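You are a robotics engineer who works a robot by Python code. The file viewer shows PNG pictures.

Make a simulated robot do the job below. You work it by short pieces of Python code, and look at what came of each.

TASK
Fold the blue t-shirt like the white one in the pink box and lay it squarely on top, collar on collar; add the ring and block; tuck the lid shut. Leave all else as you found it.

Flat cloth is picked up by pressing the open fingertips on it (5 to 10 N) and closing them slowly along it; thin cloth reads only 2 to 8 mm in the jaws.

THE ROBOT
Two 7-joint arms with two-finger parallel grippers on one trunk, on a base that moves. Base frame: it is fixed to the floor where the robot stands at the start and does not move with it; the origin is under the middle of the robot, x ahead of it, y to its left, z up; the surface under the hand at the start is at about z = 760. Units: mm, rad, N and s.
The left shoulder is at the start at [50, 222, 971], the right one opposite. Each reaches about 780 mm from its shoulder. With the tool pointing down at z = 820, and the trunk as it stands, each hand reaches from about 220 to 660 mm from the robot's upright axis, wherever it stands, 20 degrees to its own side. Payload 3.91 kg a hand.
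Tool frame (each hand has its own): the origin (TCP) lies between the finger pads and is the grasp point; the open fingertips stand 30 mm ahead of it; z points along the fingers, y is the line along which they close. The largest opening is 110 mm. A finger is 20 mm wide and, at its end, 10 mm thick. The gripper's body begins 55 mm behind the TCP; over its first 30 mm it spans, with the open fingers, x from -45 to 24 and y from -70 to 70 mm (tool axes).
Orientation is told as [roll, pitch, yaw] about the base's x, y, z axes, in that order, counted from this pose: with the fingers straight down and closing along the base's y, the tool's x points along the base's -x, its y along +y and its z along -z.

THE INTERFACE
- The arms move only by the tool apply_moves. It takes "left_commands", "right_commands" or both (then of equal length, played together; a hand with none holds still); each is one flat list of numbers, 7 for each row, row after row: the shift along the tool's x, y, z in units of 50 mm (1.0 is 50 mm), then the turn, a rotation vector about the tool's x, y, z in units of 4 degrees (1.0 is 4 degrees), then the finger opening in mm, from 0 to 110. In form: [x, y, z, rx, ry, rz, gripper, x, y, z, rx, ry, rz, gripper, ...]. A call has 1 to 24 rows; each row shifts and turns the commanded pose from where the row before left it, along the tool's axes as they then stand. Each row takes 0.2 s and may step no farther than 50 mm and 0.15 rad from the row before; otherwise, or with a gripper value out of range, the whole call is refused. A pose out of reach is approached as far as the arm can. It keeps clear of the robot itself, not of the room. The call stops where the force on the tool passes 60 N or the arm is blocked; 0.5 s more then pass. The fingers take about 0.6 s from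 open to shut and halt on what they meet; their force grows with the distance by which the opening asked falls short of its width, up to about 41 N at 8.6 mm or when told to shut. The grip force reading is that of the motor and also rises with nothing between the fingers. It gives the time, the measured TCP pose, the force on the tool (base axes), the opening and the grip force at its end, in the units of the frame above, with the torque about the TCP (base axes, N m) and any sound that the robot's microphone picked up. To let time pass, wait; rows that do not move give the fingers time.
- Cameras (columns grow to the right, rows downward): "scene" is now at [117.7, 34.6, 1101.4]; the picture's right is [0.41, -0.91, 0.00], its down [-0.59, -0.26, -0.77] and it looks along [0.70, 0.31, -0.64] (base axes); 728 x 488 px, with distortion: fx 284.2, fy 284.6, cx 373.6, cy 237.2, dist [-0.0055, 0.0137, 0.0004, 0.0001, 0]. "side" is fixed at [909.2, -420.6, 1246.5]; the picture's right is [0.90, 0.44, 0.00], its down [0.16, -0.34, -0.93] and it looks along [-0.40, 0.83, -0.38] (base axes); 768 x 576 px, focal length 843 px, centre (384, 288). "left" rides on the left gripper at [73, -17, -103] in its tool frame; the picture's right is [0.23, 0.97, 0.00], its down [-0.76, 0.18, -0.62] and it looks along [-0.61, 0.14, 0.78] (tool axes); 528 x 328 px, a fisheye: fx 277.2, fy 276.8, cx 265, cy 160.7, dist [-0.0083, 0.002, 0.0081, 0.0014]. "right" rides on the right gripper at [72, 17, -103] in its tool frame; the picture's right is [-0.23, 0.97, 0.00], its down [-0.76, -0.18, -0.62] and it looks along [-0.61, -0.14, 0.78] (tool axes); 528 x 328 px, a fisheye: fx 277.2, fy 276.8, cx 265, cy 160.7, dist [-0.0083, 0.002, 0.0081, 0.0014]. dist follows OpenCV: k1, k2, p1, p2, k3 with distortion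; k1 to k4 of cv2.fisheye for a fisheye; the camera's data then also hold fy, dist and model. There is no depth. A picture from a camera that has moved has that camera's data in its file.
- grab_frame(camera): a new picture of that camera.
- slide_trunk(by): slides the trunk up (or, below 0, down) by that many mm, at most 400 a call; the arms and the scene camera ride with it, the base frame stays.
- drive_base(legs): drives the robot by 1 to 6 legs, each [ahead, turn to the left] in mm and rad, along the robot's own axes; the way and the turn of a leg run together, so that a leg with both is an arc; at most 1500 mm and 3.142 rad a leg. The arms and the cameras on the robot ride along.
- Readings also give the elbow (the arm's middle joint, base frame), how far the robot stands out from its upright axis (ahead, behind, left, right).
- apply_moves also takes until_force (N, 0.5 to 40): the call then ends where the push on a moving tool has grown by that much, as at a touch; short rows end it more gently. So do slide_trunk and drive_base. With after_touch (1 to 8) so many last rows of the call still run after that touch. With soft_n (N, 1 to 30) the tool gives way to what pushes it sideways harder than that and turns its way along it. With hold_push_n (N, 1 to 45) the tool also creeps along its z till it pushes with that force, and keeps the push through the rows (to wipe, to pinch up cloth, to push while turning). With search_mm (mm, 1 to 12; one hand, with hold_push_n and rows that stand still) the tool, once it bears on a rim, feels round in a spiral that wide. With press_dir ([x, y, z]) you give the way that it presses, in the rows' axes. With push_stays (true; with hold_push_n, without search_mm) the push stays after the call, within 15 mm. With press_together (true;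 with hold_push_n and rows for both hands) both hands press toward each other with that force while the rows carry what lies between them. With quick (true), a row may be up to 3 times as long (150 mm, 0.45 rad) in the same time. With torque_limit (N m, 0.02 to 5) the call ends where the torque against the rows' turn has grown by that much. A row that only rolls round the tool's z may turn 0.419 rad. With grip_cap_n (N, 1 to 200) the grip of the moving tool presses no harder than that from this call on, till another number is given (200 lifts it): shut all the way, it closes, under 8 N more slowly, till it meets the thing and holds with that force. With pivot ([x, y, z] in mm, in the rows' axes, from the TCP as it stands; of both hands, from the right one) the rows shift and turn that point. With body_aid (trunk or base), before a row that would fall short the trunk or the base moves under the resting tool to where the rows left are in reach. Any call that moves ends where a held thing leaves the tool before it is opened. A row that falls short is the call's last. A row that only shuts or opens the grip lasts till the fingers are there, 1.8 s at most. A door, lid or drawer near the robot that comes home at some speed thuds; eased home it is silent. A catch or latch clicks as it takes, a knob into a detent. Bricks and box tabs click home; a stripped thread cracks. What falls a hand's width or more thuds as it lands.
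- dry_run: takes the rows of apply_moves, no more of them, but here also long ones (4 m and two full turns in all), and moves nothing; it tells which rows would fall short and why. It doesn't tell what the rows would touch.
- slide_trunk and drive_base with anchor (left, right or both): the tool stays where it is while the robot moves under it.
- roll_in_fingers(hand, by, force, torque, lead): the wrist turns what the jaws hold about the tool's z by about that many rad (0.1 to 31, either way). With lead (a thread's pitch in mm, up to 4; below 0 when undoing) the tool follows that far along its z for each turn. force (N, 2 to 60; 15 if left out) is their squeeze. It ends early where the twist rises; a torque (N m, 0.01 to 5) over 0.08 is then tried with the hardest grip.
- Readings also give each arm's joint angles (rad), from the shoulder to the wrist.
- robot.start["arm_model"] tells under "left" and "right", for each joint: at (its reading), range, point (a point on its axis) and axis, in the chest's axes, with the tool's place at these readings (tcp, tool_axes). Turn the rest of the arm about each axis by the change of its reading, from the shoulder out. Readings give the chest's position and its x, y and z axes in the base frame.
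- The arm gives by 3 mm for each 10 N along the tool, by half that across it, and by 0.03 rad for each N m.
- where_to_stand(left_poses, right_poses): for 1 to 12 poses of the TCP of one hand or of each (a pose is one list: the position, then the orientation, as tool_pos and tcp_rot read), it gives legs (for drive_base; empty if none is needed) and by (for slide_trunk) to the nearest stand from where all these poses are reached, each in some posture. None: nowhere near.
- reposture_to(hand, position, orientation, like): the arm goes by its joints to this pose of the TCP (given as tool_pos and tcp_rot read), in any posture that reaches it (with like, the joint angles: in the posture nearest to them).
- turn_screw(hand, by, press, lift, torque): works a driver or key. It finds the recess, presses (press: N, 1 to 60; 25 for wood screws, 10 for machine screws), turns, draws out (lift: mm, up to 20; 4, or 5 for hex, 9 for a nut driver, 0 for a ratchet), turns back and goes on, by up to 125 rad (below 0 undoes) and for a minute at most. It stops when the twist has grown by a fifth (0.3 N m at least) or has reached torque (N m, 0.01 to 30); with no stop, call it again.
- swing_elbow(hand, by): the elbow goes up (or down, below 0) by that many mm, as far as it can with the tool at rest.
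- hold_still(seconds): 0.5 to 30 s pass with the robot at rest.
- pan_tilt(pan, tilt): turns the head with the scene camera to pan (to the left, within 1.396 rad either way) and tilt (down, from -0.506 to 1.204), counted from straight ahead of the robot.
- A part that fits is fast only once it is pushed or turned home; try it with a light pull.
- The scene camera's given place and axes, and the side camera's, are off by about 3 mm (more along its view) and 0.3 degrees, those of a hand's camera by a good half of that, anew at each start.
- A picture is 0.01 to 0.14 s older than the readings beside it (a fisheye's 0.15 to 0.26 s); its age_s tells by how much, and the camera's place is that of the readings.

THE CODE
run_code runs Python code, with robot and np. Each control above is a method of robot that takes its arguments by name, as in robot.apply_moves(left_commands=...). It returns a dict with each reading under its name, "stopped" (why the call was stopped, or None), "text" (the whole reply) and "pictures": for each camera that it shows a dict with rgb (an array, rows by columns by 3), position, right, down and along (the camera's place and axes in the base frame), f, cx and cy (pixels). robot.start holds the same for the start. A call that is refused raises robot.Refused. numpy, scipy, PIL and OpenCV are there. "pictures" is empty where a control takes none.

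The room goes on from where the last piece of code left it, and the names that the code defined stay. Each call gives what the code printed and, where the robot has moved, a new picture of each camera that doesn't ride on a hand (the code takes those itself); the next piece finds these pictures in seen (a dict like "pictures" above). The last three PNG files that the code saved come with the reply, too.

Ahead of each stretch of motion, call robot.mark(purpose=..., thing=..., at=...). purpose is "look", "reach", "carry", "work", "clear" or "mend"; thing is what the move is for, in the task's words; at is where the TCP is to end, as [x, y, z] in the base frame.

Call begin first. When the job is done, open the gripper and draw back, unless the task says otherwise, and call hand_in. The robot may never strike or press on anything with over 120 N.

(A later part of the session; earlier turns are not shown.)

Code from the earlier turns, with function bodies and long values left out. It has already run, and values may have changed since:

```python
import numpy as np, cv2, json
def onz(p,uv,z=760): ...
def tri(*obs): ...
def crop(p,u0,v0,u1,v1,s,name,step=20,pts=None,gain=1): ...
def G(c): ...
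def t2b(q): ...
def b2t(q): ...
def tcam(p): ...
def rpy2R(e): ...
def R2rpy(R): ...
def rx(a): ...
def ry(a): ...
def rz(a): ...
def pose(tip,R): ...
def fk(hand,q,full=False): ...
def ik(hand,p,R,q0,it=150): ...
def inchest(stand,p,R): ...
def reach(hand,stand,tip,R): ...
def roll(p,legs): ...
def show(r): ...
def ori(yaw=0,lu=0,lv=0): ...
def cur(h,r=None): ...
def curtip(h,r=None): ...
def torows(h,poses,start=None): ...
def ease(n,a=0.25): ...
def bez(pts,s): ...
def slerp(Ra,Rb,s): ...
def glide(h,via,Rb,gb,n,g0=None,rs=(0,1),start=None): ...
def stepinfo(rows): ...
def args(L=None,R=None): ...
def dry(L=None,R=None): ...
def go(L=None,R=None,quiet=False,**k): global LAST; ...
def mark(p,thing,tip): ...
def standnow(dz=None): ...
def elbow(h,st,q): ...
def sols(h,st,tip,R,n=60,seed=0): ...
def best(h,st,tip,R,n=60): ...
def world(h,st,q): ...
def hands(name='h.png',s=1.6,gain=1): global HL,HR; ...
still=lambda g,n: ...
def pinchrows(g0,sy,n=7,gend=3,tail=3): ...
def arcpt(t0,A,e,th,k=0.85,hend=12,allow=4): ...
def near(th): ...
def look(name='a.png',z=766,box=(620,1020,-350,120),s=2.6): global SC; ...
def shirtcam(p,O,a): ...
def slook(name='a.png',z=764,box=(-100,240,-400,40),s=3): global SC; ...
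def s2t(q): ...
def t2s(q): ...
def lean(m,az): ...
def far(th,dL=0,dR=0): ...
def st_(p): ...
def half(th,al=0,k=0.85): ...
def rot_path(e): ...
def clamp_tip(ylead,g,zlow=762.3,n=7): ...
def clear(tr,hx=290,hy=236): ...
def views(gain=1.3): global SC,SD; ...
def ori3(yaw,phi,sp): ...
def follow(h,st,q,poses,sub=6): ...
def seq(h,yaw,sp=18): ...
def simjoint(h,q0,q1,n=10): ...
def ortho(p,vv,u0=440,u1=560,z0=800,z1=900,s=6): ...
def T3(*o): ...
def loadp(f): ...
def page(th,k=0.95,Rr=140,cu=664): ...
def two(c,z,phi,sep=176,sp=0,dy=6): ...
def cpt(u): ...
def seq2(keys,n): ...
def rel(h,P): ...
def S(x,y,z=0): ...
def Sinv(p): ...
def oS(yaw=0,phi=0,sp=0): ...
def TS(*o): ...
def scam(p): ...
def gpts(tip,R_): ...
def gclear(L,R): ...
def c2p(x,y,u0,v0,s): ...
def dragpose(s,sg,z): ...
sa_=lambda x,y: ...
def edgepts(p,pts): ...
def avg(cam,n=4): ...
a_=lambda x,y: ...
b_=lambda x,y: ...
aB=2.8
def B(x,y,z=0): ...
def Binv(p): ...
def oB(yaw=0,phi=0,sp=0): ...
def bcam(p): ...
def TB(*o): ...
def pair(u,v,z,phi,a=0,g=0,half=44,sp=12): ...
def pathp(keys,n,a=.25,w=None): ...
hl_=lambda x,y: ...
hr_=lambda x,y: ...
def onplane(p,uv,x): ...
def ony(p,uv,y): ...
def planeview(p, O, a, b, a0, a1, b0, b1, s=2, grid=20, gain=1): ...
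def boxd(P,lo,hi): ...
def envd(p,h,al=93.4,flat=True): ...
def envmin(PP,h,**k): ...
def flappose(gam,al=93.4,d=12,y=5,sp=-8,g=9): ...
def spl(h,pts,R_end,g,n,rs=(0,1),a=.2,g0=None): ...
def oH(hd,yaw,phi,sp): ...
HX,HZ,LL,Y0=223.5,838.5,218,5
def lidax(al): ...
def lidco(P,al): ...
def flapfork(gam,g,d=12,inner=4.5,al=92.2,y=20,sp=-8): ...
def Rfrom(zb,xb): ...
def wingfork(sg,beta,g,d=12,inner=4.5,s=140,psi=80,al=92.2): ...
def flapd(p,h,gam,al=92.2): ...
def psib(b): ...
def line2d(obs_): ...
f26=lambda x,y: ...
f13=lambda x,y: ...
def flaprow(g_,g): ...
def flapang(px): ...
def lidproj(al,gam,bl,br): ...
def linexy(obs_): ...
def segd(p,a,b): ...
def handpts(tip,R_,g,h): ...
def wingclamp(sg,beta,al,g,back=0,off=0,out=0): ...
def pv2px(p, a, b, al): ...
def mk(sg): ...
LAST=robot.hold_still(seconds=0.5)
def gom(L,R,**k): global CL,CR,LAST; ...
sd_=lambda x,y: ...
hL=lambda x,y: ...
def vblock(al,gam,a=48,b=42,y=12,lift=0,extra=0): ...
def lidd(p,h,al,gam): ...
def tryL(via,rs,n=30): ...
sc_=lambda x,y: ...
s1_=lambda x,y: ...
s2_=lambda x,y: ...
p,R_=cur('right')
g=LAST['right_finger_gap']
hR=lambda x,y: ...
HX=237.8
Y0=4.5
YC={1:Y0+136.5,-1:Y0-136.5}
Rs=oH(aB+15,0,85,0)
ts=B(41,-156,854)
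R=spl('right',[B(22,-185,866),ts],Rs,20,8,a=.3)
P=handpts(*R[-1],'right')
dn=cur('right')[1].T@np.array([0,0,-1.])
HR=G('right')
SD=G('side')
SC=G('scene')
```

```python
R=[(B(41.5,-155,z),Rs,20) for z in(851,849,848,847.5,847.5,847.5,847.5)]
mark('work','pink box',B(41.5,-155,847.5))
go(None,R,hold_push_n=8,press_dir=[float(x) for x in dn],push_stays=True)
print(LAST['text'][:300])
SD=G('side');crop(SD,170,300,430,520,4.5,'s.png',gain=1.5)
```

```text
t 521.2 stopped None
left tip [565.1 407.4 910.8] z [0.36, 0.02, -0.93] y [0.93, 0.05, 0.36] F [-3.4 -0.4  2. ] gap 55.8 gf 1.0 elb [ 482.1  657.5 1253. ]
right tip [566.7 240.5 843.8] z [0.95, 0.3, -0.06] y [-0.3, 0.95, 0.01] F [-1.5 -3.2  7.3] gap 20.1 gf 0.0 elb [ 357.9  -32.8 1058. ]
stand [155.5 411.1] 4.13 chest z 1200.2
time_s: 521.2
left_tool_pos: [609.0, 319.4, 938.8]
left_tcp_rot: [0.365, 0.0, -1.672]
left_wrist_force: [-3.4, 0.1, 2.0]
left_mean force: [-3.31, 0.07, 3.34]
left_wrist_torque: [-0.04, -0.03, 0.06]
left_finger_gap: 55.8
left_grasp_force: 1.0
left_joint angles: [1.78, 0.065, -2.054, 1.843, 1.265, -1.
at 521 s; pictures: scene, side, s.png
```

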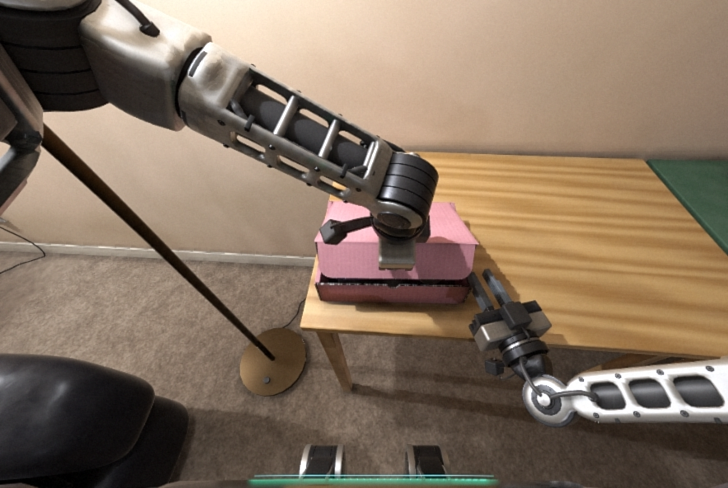

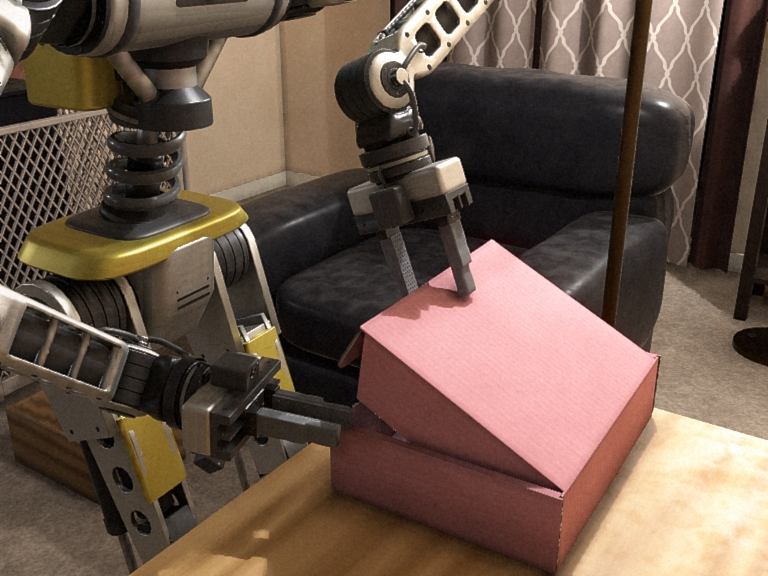

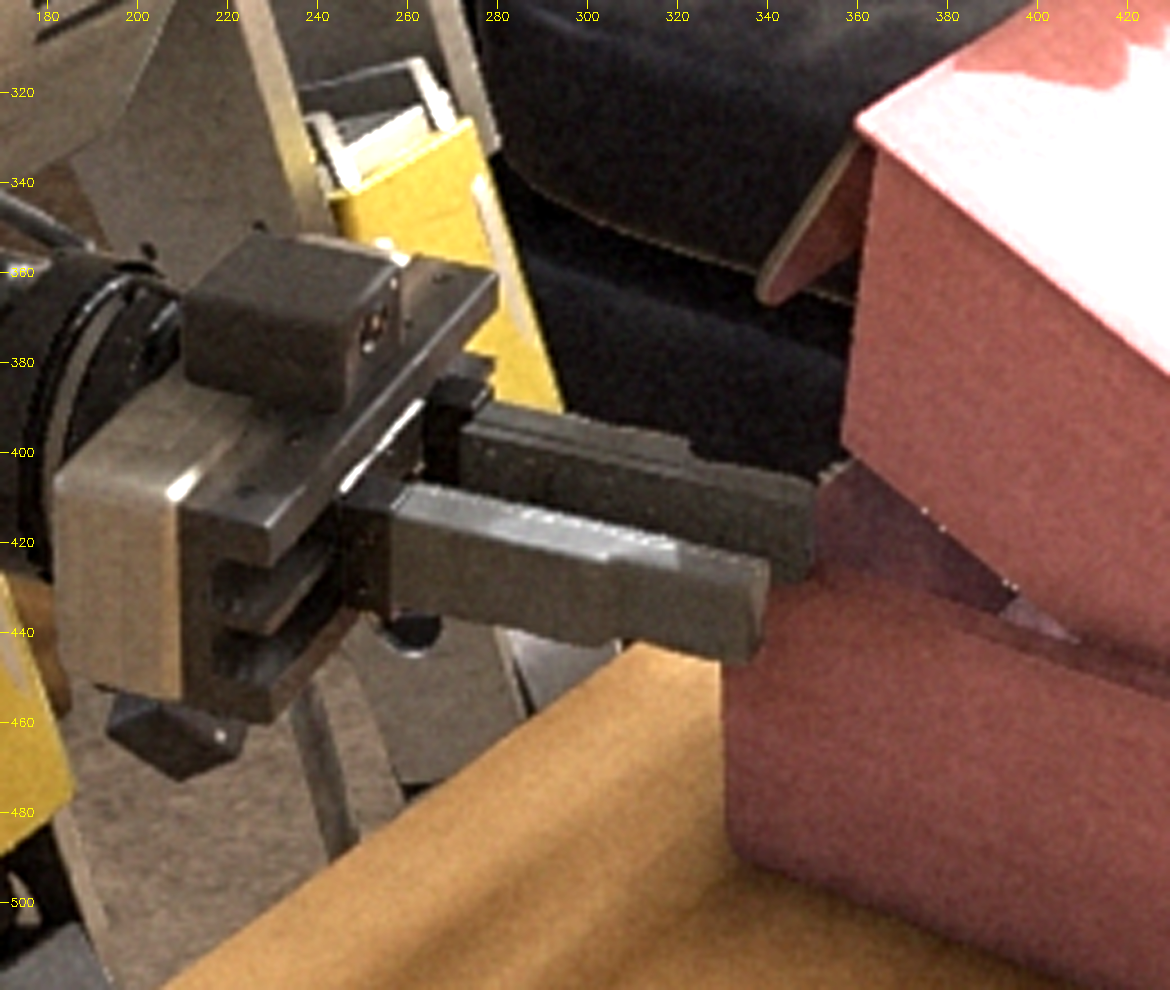

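```python
HZ=837.3
p=vblock(26.9,87.5,a=36,b=42);print(Binv(p[0]),p[2],np.round(b2t(p[1][:,2]*100)),'now',Binv(curtip('left')))
gg=np.linspace(87.5,109,200);gap=np.array([vblock(26.5,x,a=36)[2] for x in gg]);print(gap[0],gap[-1])
gs=[92,98,104,109,109]
L=[vblock(26.9-1.4*(x-87.5)/21.5,x,a=36) for x in gs]
g_=[55.7,51.5,48,L[-1][2],L[-1][2]];L=[(p[0],p[1],g) for p,g in zip(L,g_)];print([round(vblock(26,x,a=36)[2],1) for x in gs])
mark('work','lid',vblock(14,108,a=36)[0])
go(L,None)
hands('h0.png',1.3,1.0);SC=G('scene');SD=G('side');crop(SD,220,120,700,576,2.3,'s.png',gain=1.2)
```

```text
[ 48.8  12.  910.5] 58.56608253929733 [ 36.   2. -93.] now [ 49.2  11.5 910.8]
58.56608253929735 47.986438754161114
[np.float64(56.5), np.float64(53.6), np.float64(50.6), np.float64(48.0), np.float64(48.0)]
t 522.7 stopped None
left tip [569.5 408.4 903.2] z [0.57, 0.03, -0.82] y [0.82, 0.04, 0.57] F [-5.6 -0.6  2.9] gap 47.9 gf 0.7 elb [ 483.6  634.4 1252. ]
right tip [566.8 241.4 843.8] z [0.95, 0.3, -0.06] y [-0.3, 0.95, 0.01] F [-1.4 -2.8  8.4] gap 20.1 gf 0.1 elb [ 358.8  -31.7 1058. ]
stand [155.5 411.1] 4.13 chest z 1200.5
at 523 s; pictures: scene, side, h0.png, s.png
```

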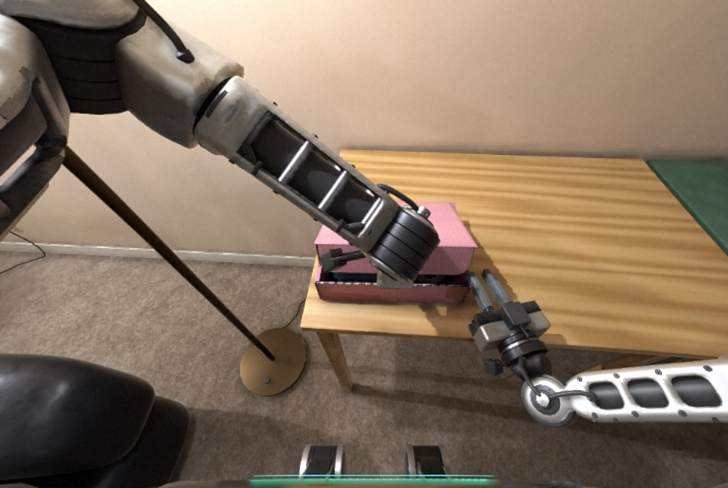

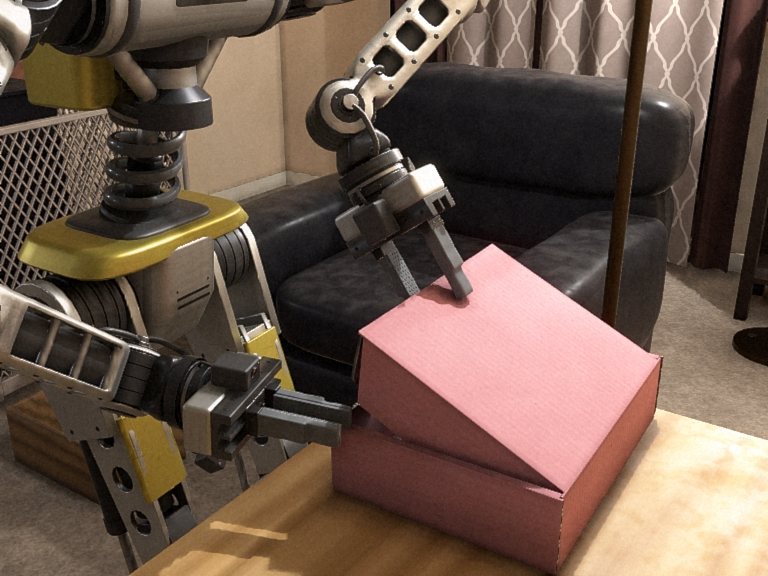

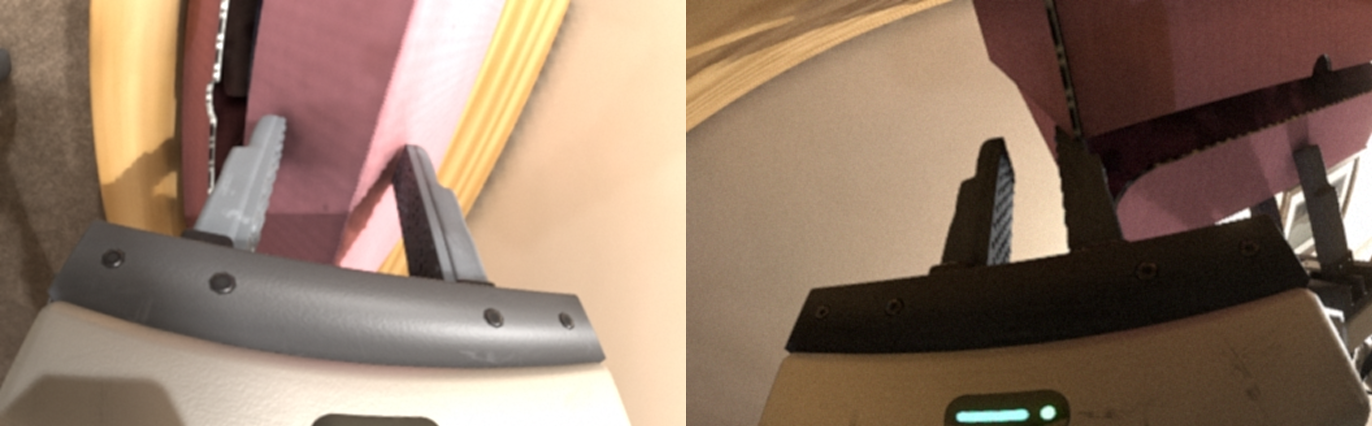

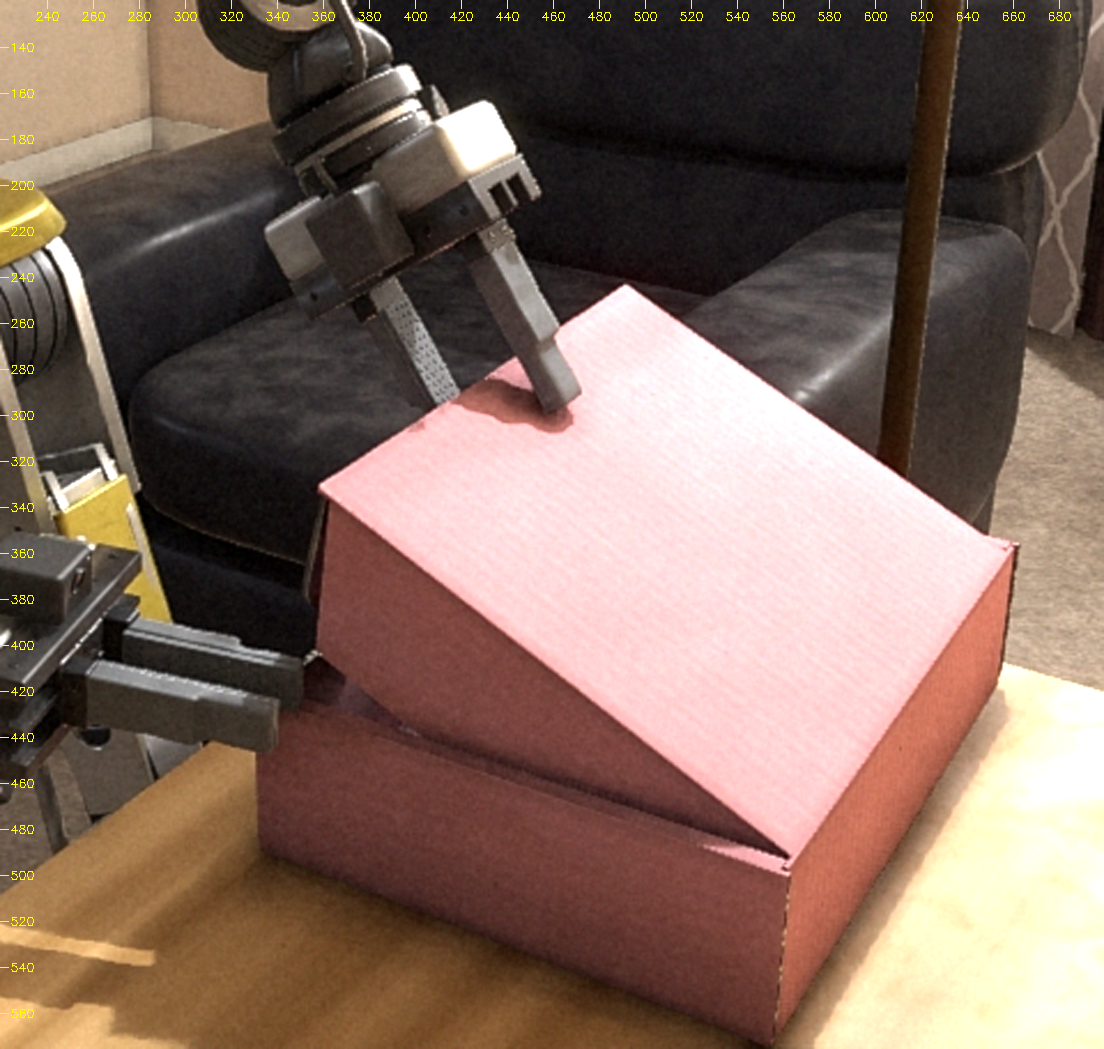

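```python
SD=G('side');SC=G('scene');show(LAST)
crop(SD,220,120,700,576,2.3,'s1a.png');crop(SC,290,145,560,345,4,'s1b.png');hands('s1c.png')
print(HX,HZ,LL,Y0,YC)
```

```text
t 522.7 stopped None
left tip [569.5 408.4 903.2] z [0.57, 0.03, -0.82] y [0.82, 0.04, 0.57] F [-5.6 -0.6  2.9] gap 47.9 gf 0.7 elb [ 483.6  634.4 1252. ]
right tip [566.8 241.4 843.8] z [0.95, 0.3, -0.06] y [-0.3, 0.95, 0.01] F [-1.4 -2.8  8.4] gap 20.1 gf 0.1 elb [ 358.8  -31.7 1058. ]
stand [155.5 411.1] 4.13 chest z 1200.5
237.8 837.3 218 4.5 {1: 141.0, -1: -132.0}
at 523 s; pictures: s1a.png, s1b.png, s1c.png
```

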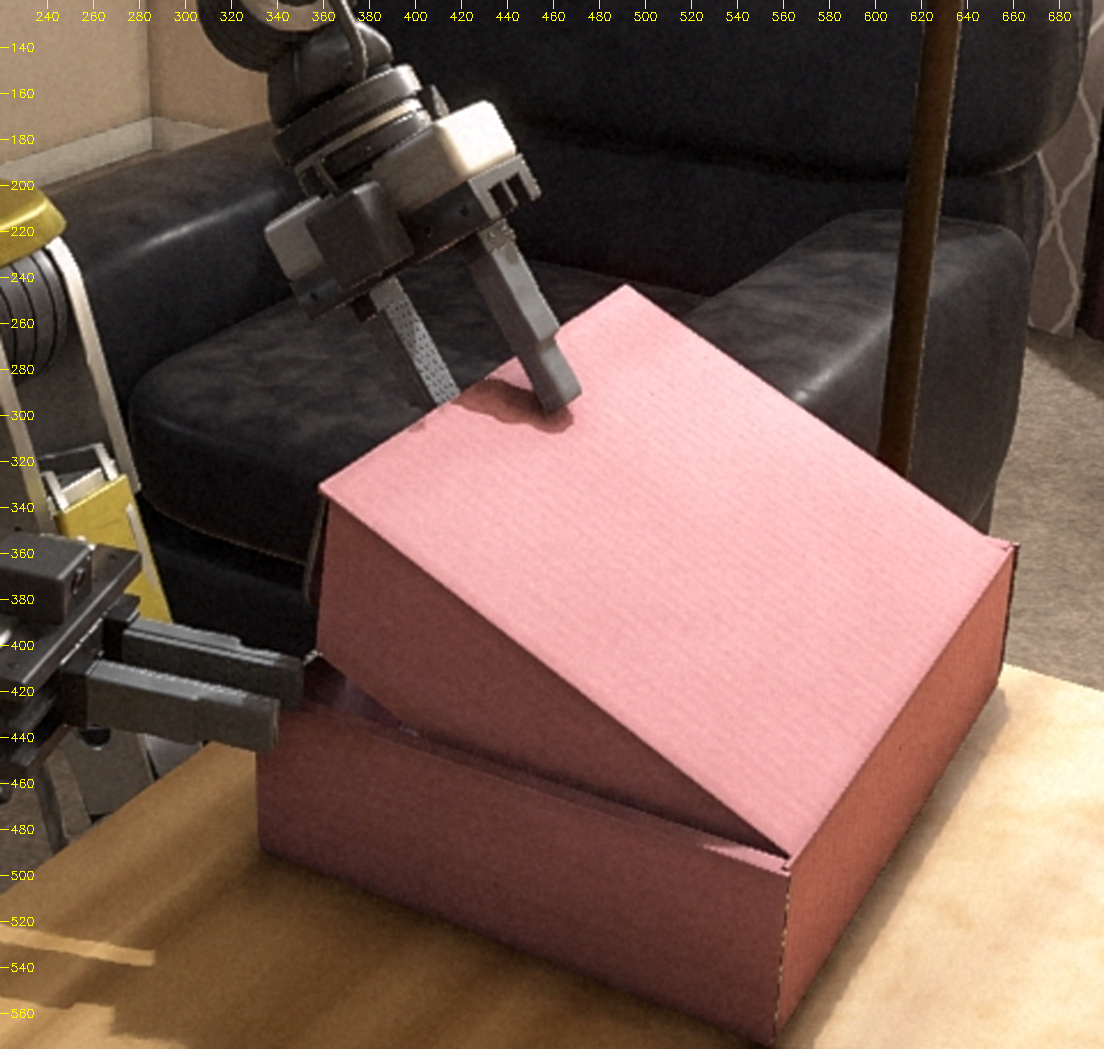

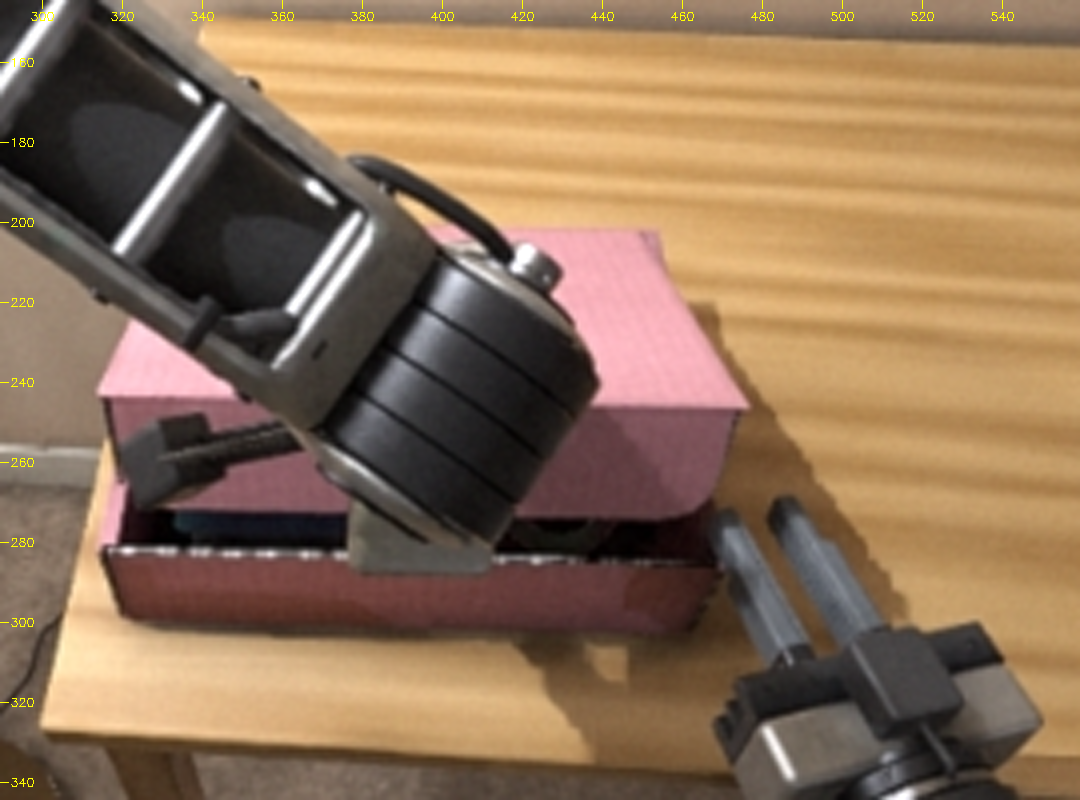

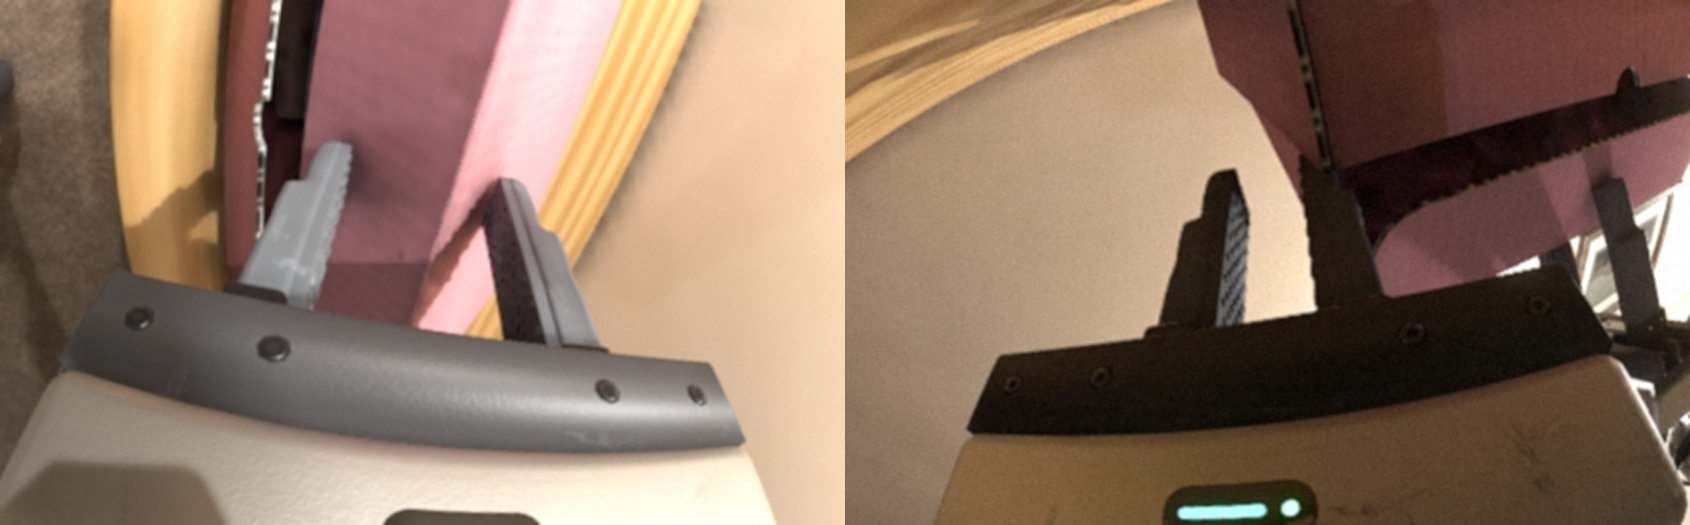

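```python
L=[vblock(25.5+(15-25.5)*e,109,a=36) for e in ease(8)]
for l in L:
    P=handpts(l[0],l[1],l[2],'left')
    print(Binv(l[0]),round(l[2],1),'front',round(boxd(P,(15,-145,761),(21,153,838)).min(),1))
d=dry(L)
print(gclear(L,[(curtip('right'),cur('right')[1])]*len(L)))
# measure the flap edge and the crease from side picture
for nm,px,y in (('crease R',c2p(320,487,220,120,2.3),Y0-138),('flap R low',c2p(306,597,220,120,2.3),Y0-132),('hinge R',c2p(790,858,220,120,2.3),Y0-138),('crease L',c2p(626,285,220,120,2.3),Y0+138),('hinge L',c2p(1012,546,220,120,2.3),Y0+138)):
    print(nm,ony(SD,px,y))
```

```text
[ 54.   12.  901.9] 48.0 front 44.6
[ 52.6  12.  897.7] 48.0 front 39.6
[ 50.8  12.  892. ] 48.0 front 33.0
[ 49.2  12.  886.2] 48.0 front 26.4
[ 47.8  12.  880.5] 48.0 front 19.8
[ 46.6  12.  874.6] 48.0 front 13.2
[ 45.8  12.  870.3] 48.0 front 8.3
[ 45.5  12.  868.8] 48.0 front 6.6
{'left_commands': (np.float64(6.7), np.float64(0.031))}
every row is in reach
[83, 80, 77, 73, 71, 70, 69, 68]
crease R [  40.8 -133.5  930.7]
flap R low [  29.5 -127.5  877.2]
hinge R [ 237.1 -133.5  835. ]
crease L [ 41.  142.5 930.6]
hinge L [241.1 142.5 839.5]
at 523 s; pictures: scene, side
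```

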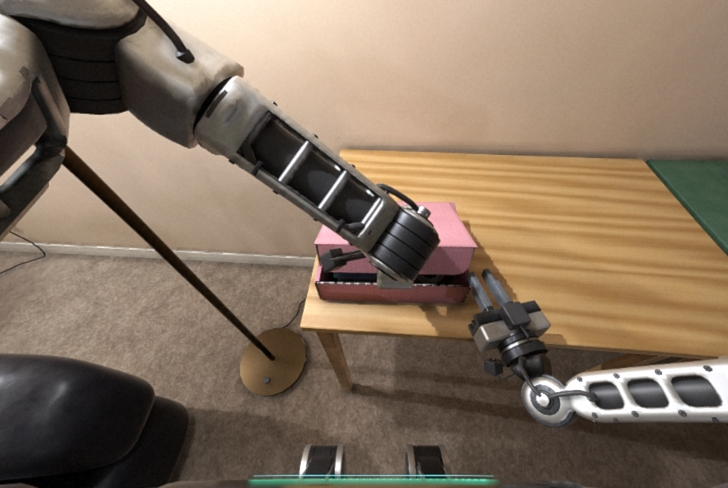

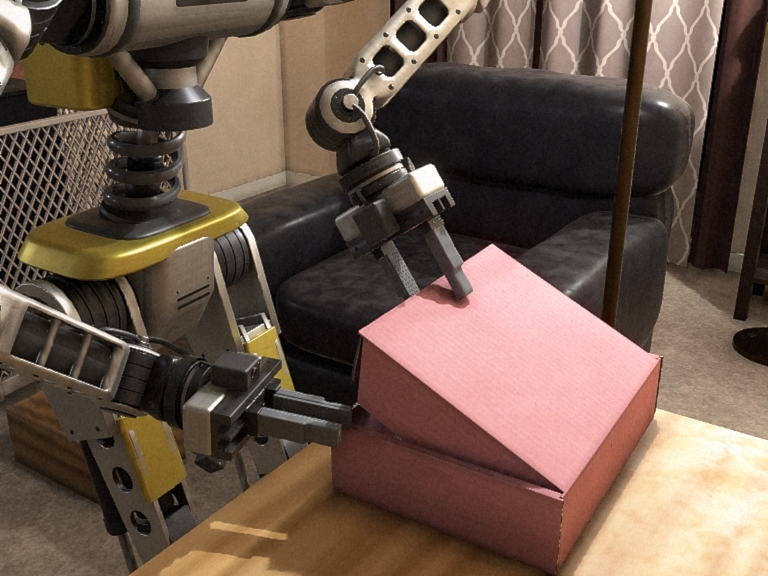

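```python
mark('work','lid',L[-1][0])
r=go(L,until_force=14)
SD=G('side');SC=G('scene')
crop(SD,220,120,700,576,2.3,'s2a.png');crop(SC,290,145,560,345,4,'s2b.png');hands('s2c.png',gain=1.2)
```

```text
t 525.0 stopped None
left tip [561.7 408.  869.3] z [0.71, 0.04, -0.7] y [0.7, 0.04, 0.72] F [-4.7 -0.6  1.2] gap 48.3 gf 2.1 elb [ 487.3  609.7 1202. ]
right tip [566.7 241.7 843.9] z [0.95, 0.3, -0.06] y [-0.3, 0.95, 0.0] F [-1.2 -1.8  6.9] gap 20.1 gf 0.2 elb [ 357.9  -32.8 1058. ]
stand [155.5 411.1] 4.13 chest z 1200.0
at 525 s; pictures: scene, side, s2a.png, s2b.png, s2c.png
```

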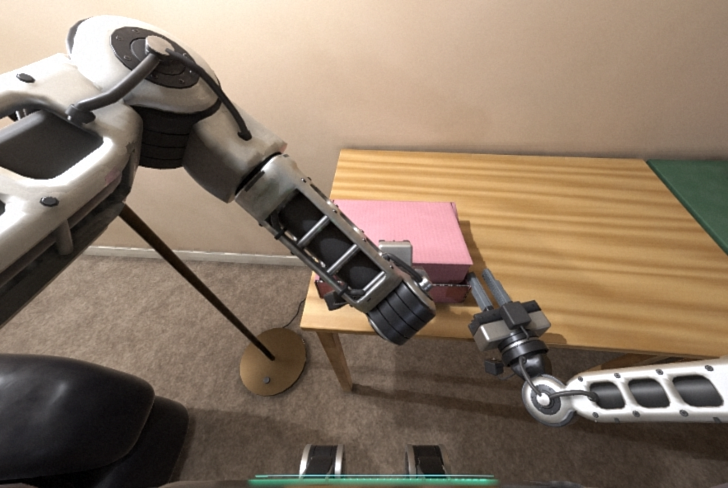

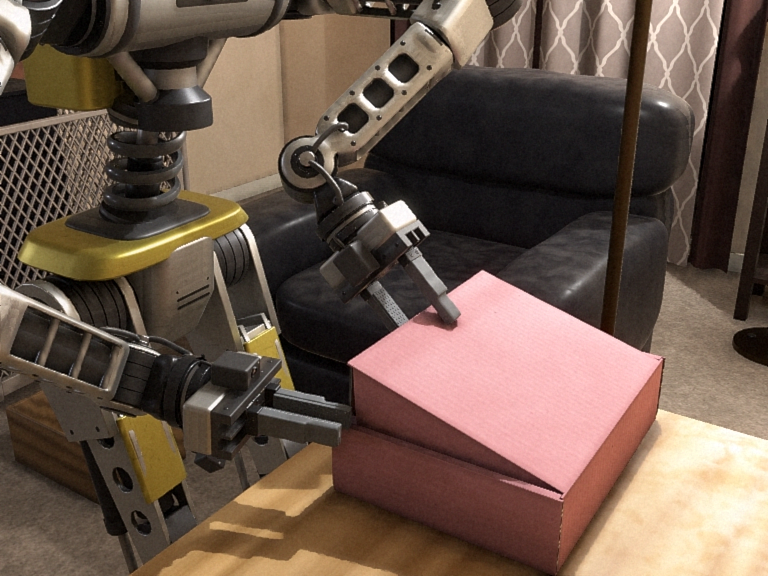

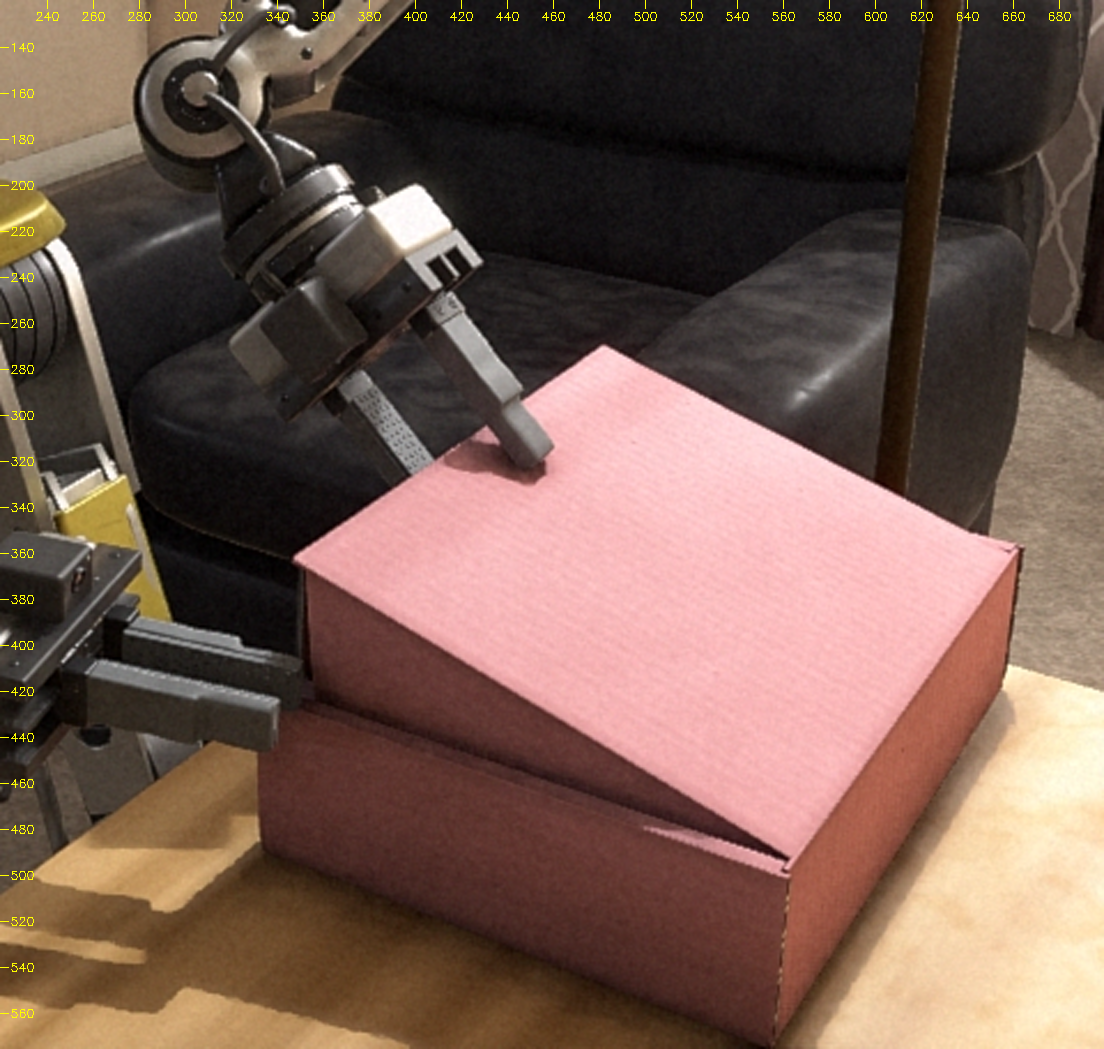

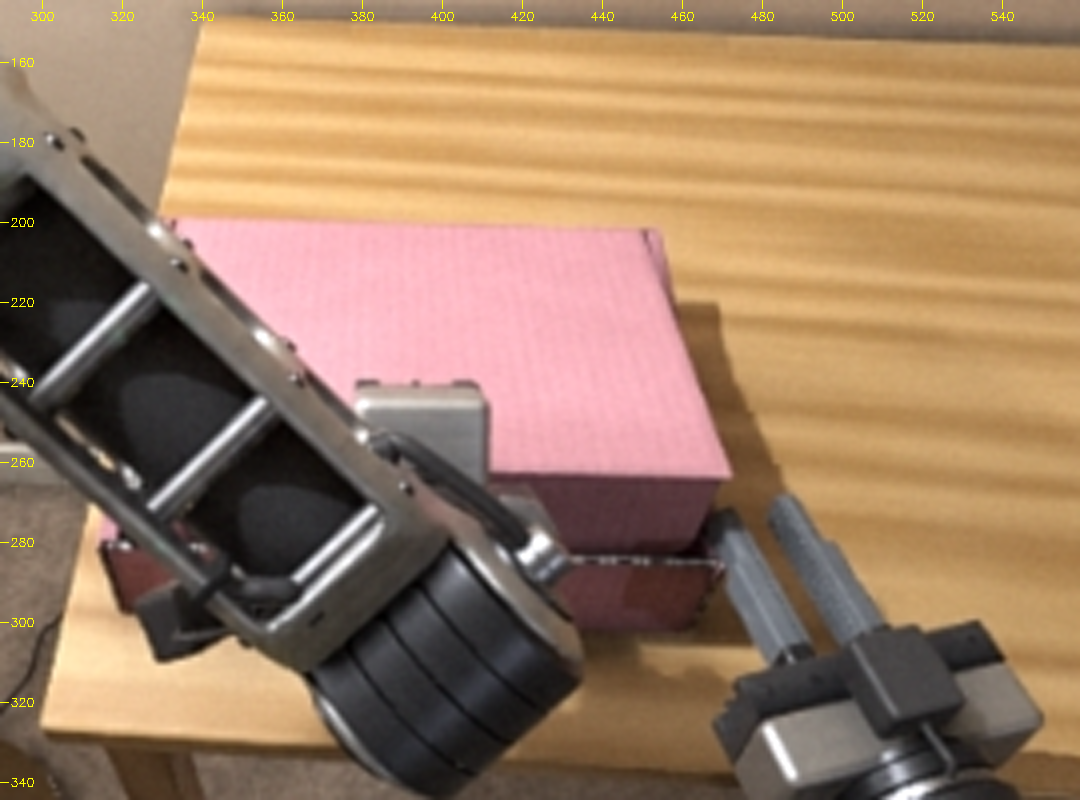

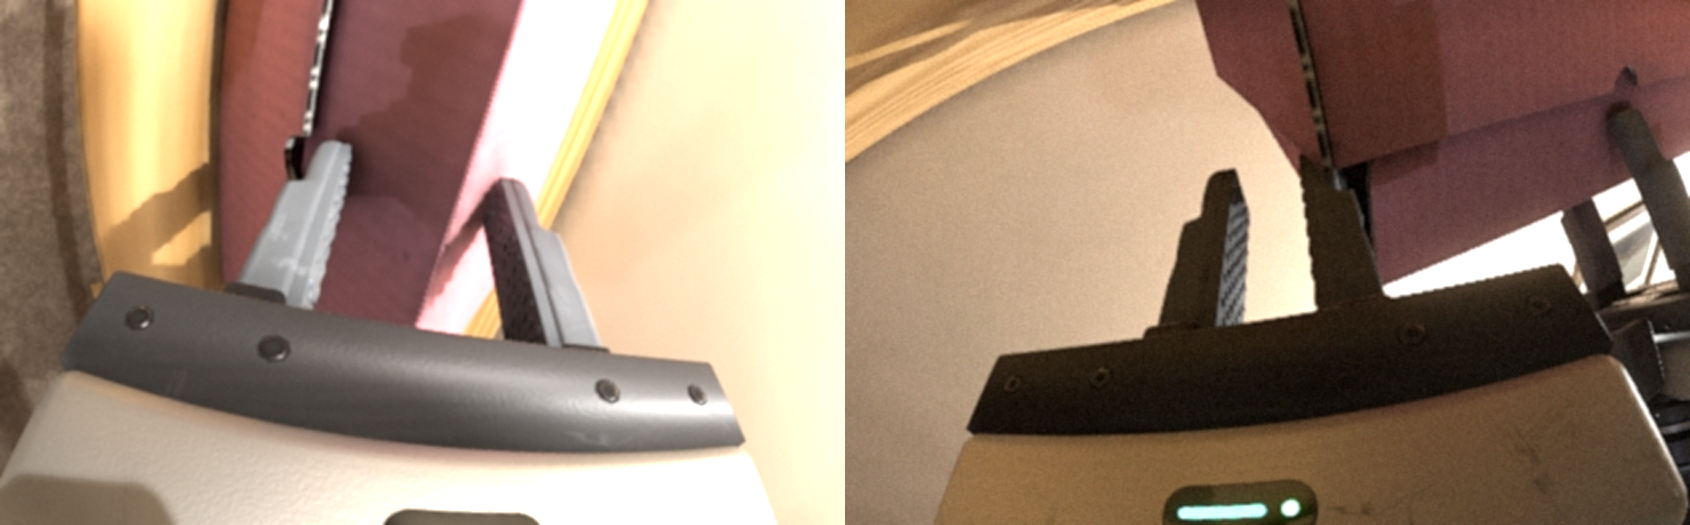

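```python
def farpose(al,phi,g,a=36,y=12):
    es,en=lidax(al);C=np.array([HX,y,HZ])+LL*es;Pf=C-a*es-1.5*en;f=np.radians(phi)
    return (B(*(Pf-g/2*np.array([np.cos(f),0,np.sin(f)]))),oB(-90,phi,0),g)
R_=cur('left')[1];print(np.degrees(np.arctan2(b2t(R_[:,2])[0],-b2t(R_[:,2])[2])))
als=[14.8,14.2,13.4,12.4,11.2,9.8,8.3,6.8,5.3,4.0,3.0,2.5]
phs=[43.5,39.5,35,30.5,26.5,23,20,17.5,15.5,14.5,14,14]
gs=[52,56,60,64,68,72,72,72,72,72,72,72]
L=[farpose(a,p,g) for a,p,g in zip(als,phs,gs)]
t0=curtip('right');Rr=cur('right')[1]
print(Binv(t0))
Rend=oH(aB+15,0,70,0)
R=[(t0,Rr,20)]*2+spl('right',[t0+[-2,-4,12],t0+[-14,-35,35],t0+[-35,-85,50]],Rend,20,10,rs=(.2,1))
gr=[20,20,20,20,20,28,40,52,64,76,80,80]
R=[(r[0],r[1],g) for r,g in zip(R,gr)]
for l,r,al in zip(L,R,als):
    P=handpts(l[0],l[1],l[2],'left');Q=handpts(r[0],r[1],r[2],'right')
    print(Binv(l[0]),l[2],'front',round(boxd(P,(15,-145,761),(21,153,838)).min(),1),'| R',Binv(r[0]),r[2],'box',round(boxd(Q,(15,-145,761),(242,153,835)).min(),1),'lid',round(lidd(r,'right',al,100),1))
d=dry(L,R);print(gclear(L,R))
```

```text
45.67420297282224
[  42.7 -154.1  843.9]
[ 43.4  12.  867.3] 52 front 4.6 | R [  42.7 -154.1  843.9] 20 box -1.0 lid 1.1
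[ 40.1  12.  865.6] 56 front 5.4 | R [  42.7 -154.1  843.9] 20 box -1.0 lid 1.1
[ 36.5  12.  863.7] 60 front 9.1 | R [  42.5 -154.5  846.4] 20 box 1.5 lid 1.5
[ 32.8  12.  861.6] 64 front 12.2 | R [  41.1 -156.9  853.6] 20 box 8.7 lid 4.5
[ 29.1  12.  859. ] 68 front 17.3 | R [  38.1 -163.1  862.4] 20 box 17.6 lid 10.1
[ 25.6  12.  855.7] 72 front 22.9 | R [  33.5 -173.8  870.8] 28 box 26.6 lid 17.7
[ 24.1  12.  852.7] 72 front 24.9 | R [  28.1 -185.9  877.7] 40 box 35.2 lid 24.0
[ 22.9  12.  849.5] 72 front 26.4 | R [  22.7 -197.6  882.9] 52 box 42.6 lid 32.7
[ 22.  12. 846.] 72 front 27.7 | R [  16.9 -210.1  887.6] 64 box 51.1 lid 44.7
[ 21.5  12.  842.5] 72 front 28.4 | R [  10.5 -223.3  891.3] 76 box 60.4 lid 58.0
[ 21.2  12.  839.6] 72 front 28.7 | R [   5.4 -233.7  893.4] 80 box 69.0 lid 69.8
[ 21.1  12.  838. ] 72 front 28.8 | R [   3.6 -237.3  893.9] 80 box 72.3 lid 74.5
{'left_commands': (np.float64(3.4), np.float64(0.079)), 'right_commands': (np.float64(15.5), np.float64(0.044))}
every row is in reach
[69, 70, 71, 73, 76, 83, 93, 104, 117, 129, 138, 141]
at 525 s; pictures: scene, side
```

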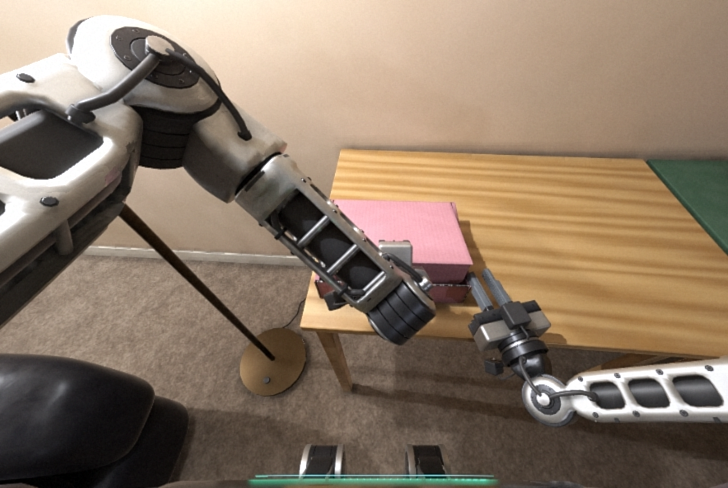

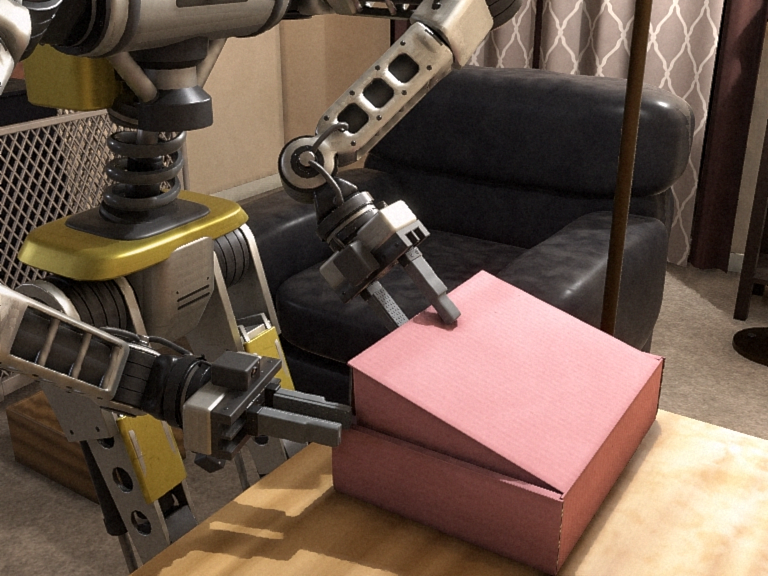

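```python
als=[14.9,14.5,13.9,13.1,12.2,11.2,10.2,9.2,8.2,7.4,7.0]
phs=[43.5,39.5,35,30.5,26.5,23,20,17.5,15.5,14.5,14]
gs=[52,56,60,64,68,72,72,72,72,72,72]
L=[farpose(a,p,g) for a,p,g in zip(als,phs,gs)]
R=[(t0,Rr,20)]*2+spl('right',[t0+[-2,-4,12],t0+[-14,-35,35],t0+[-35,-85,50]],Rend,20,9,rs=(.2,1))
gr=[20,20,20,20,20,30,44,58,70,80,80]
R=[(r[0],r[1],g) for r,g in zip(R,gr)]
mark('work','lid',farpose(0,14,72)[0])
r=go(L,R)
SD=G('side');SC=G('scene')
crop(SD,220,120,700,576,2.3,'s3a.png');crop(SC,290,145,560,345,4,'s3b.png');hands('s3c.png',gain=1.1)
```

```text
t 527.6 stopped None
left tip [539.9 406.1 852.4] z [0.24, 0.01, -0.97] y [0.97, 0.04, 0.24] F [-0.5  0.   3.7] gap 72.1 gf 0.0 elb [ 487.3  656.3 1208. ]
right tip [531.7 156.2 889.8] z [0.89, 0.29, -0.36] y [-0.31, 0.95, -0.01] F [-1.4 -1.3 -2.7] gap 79.6 gf 0.0 elb [ 267.3 -102.2 1170. ]
stand [155.5 411.1] 4.13 chest z 1201.4
at 528 s; pictures: scene, side, s3a.png, s3b.png, s3c.png
```

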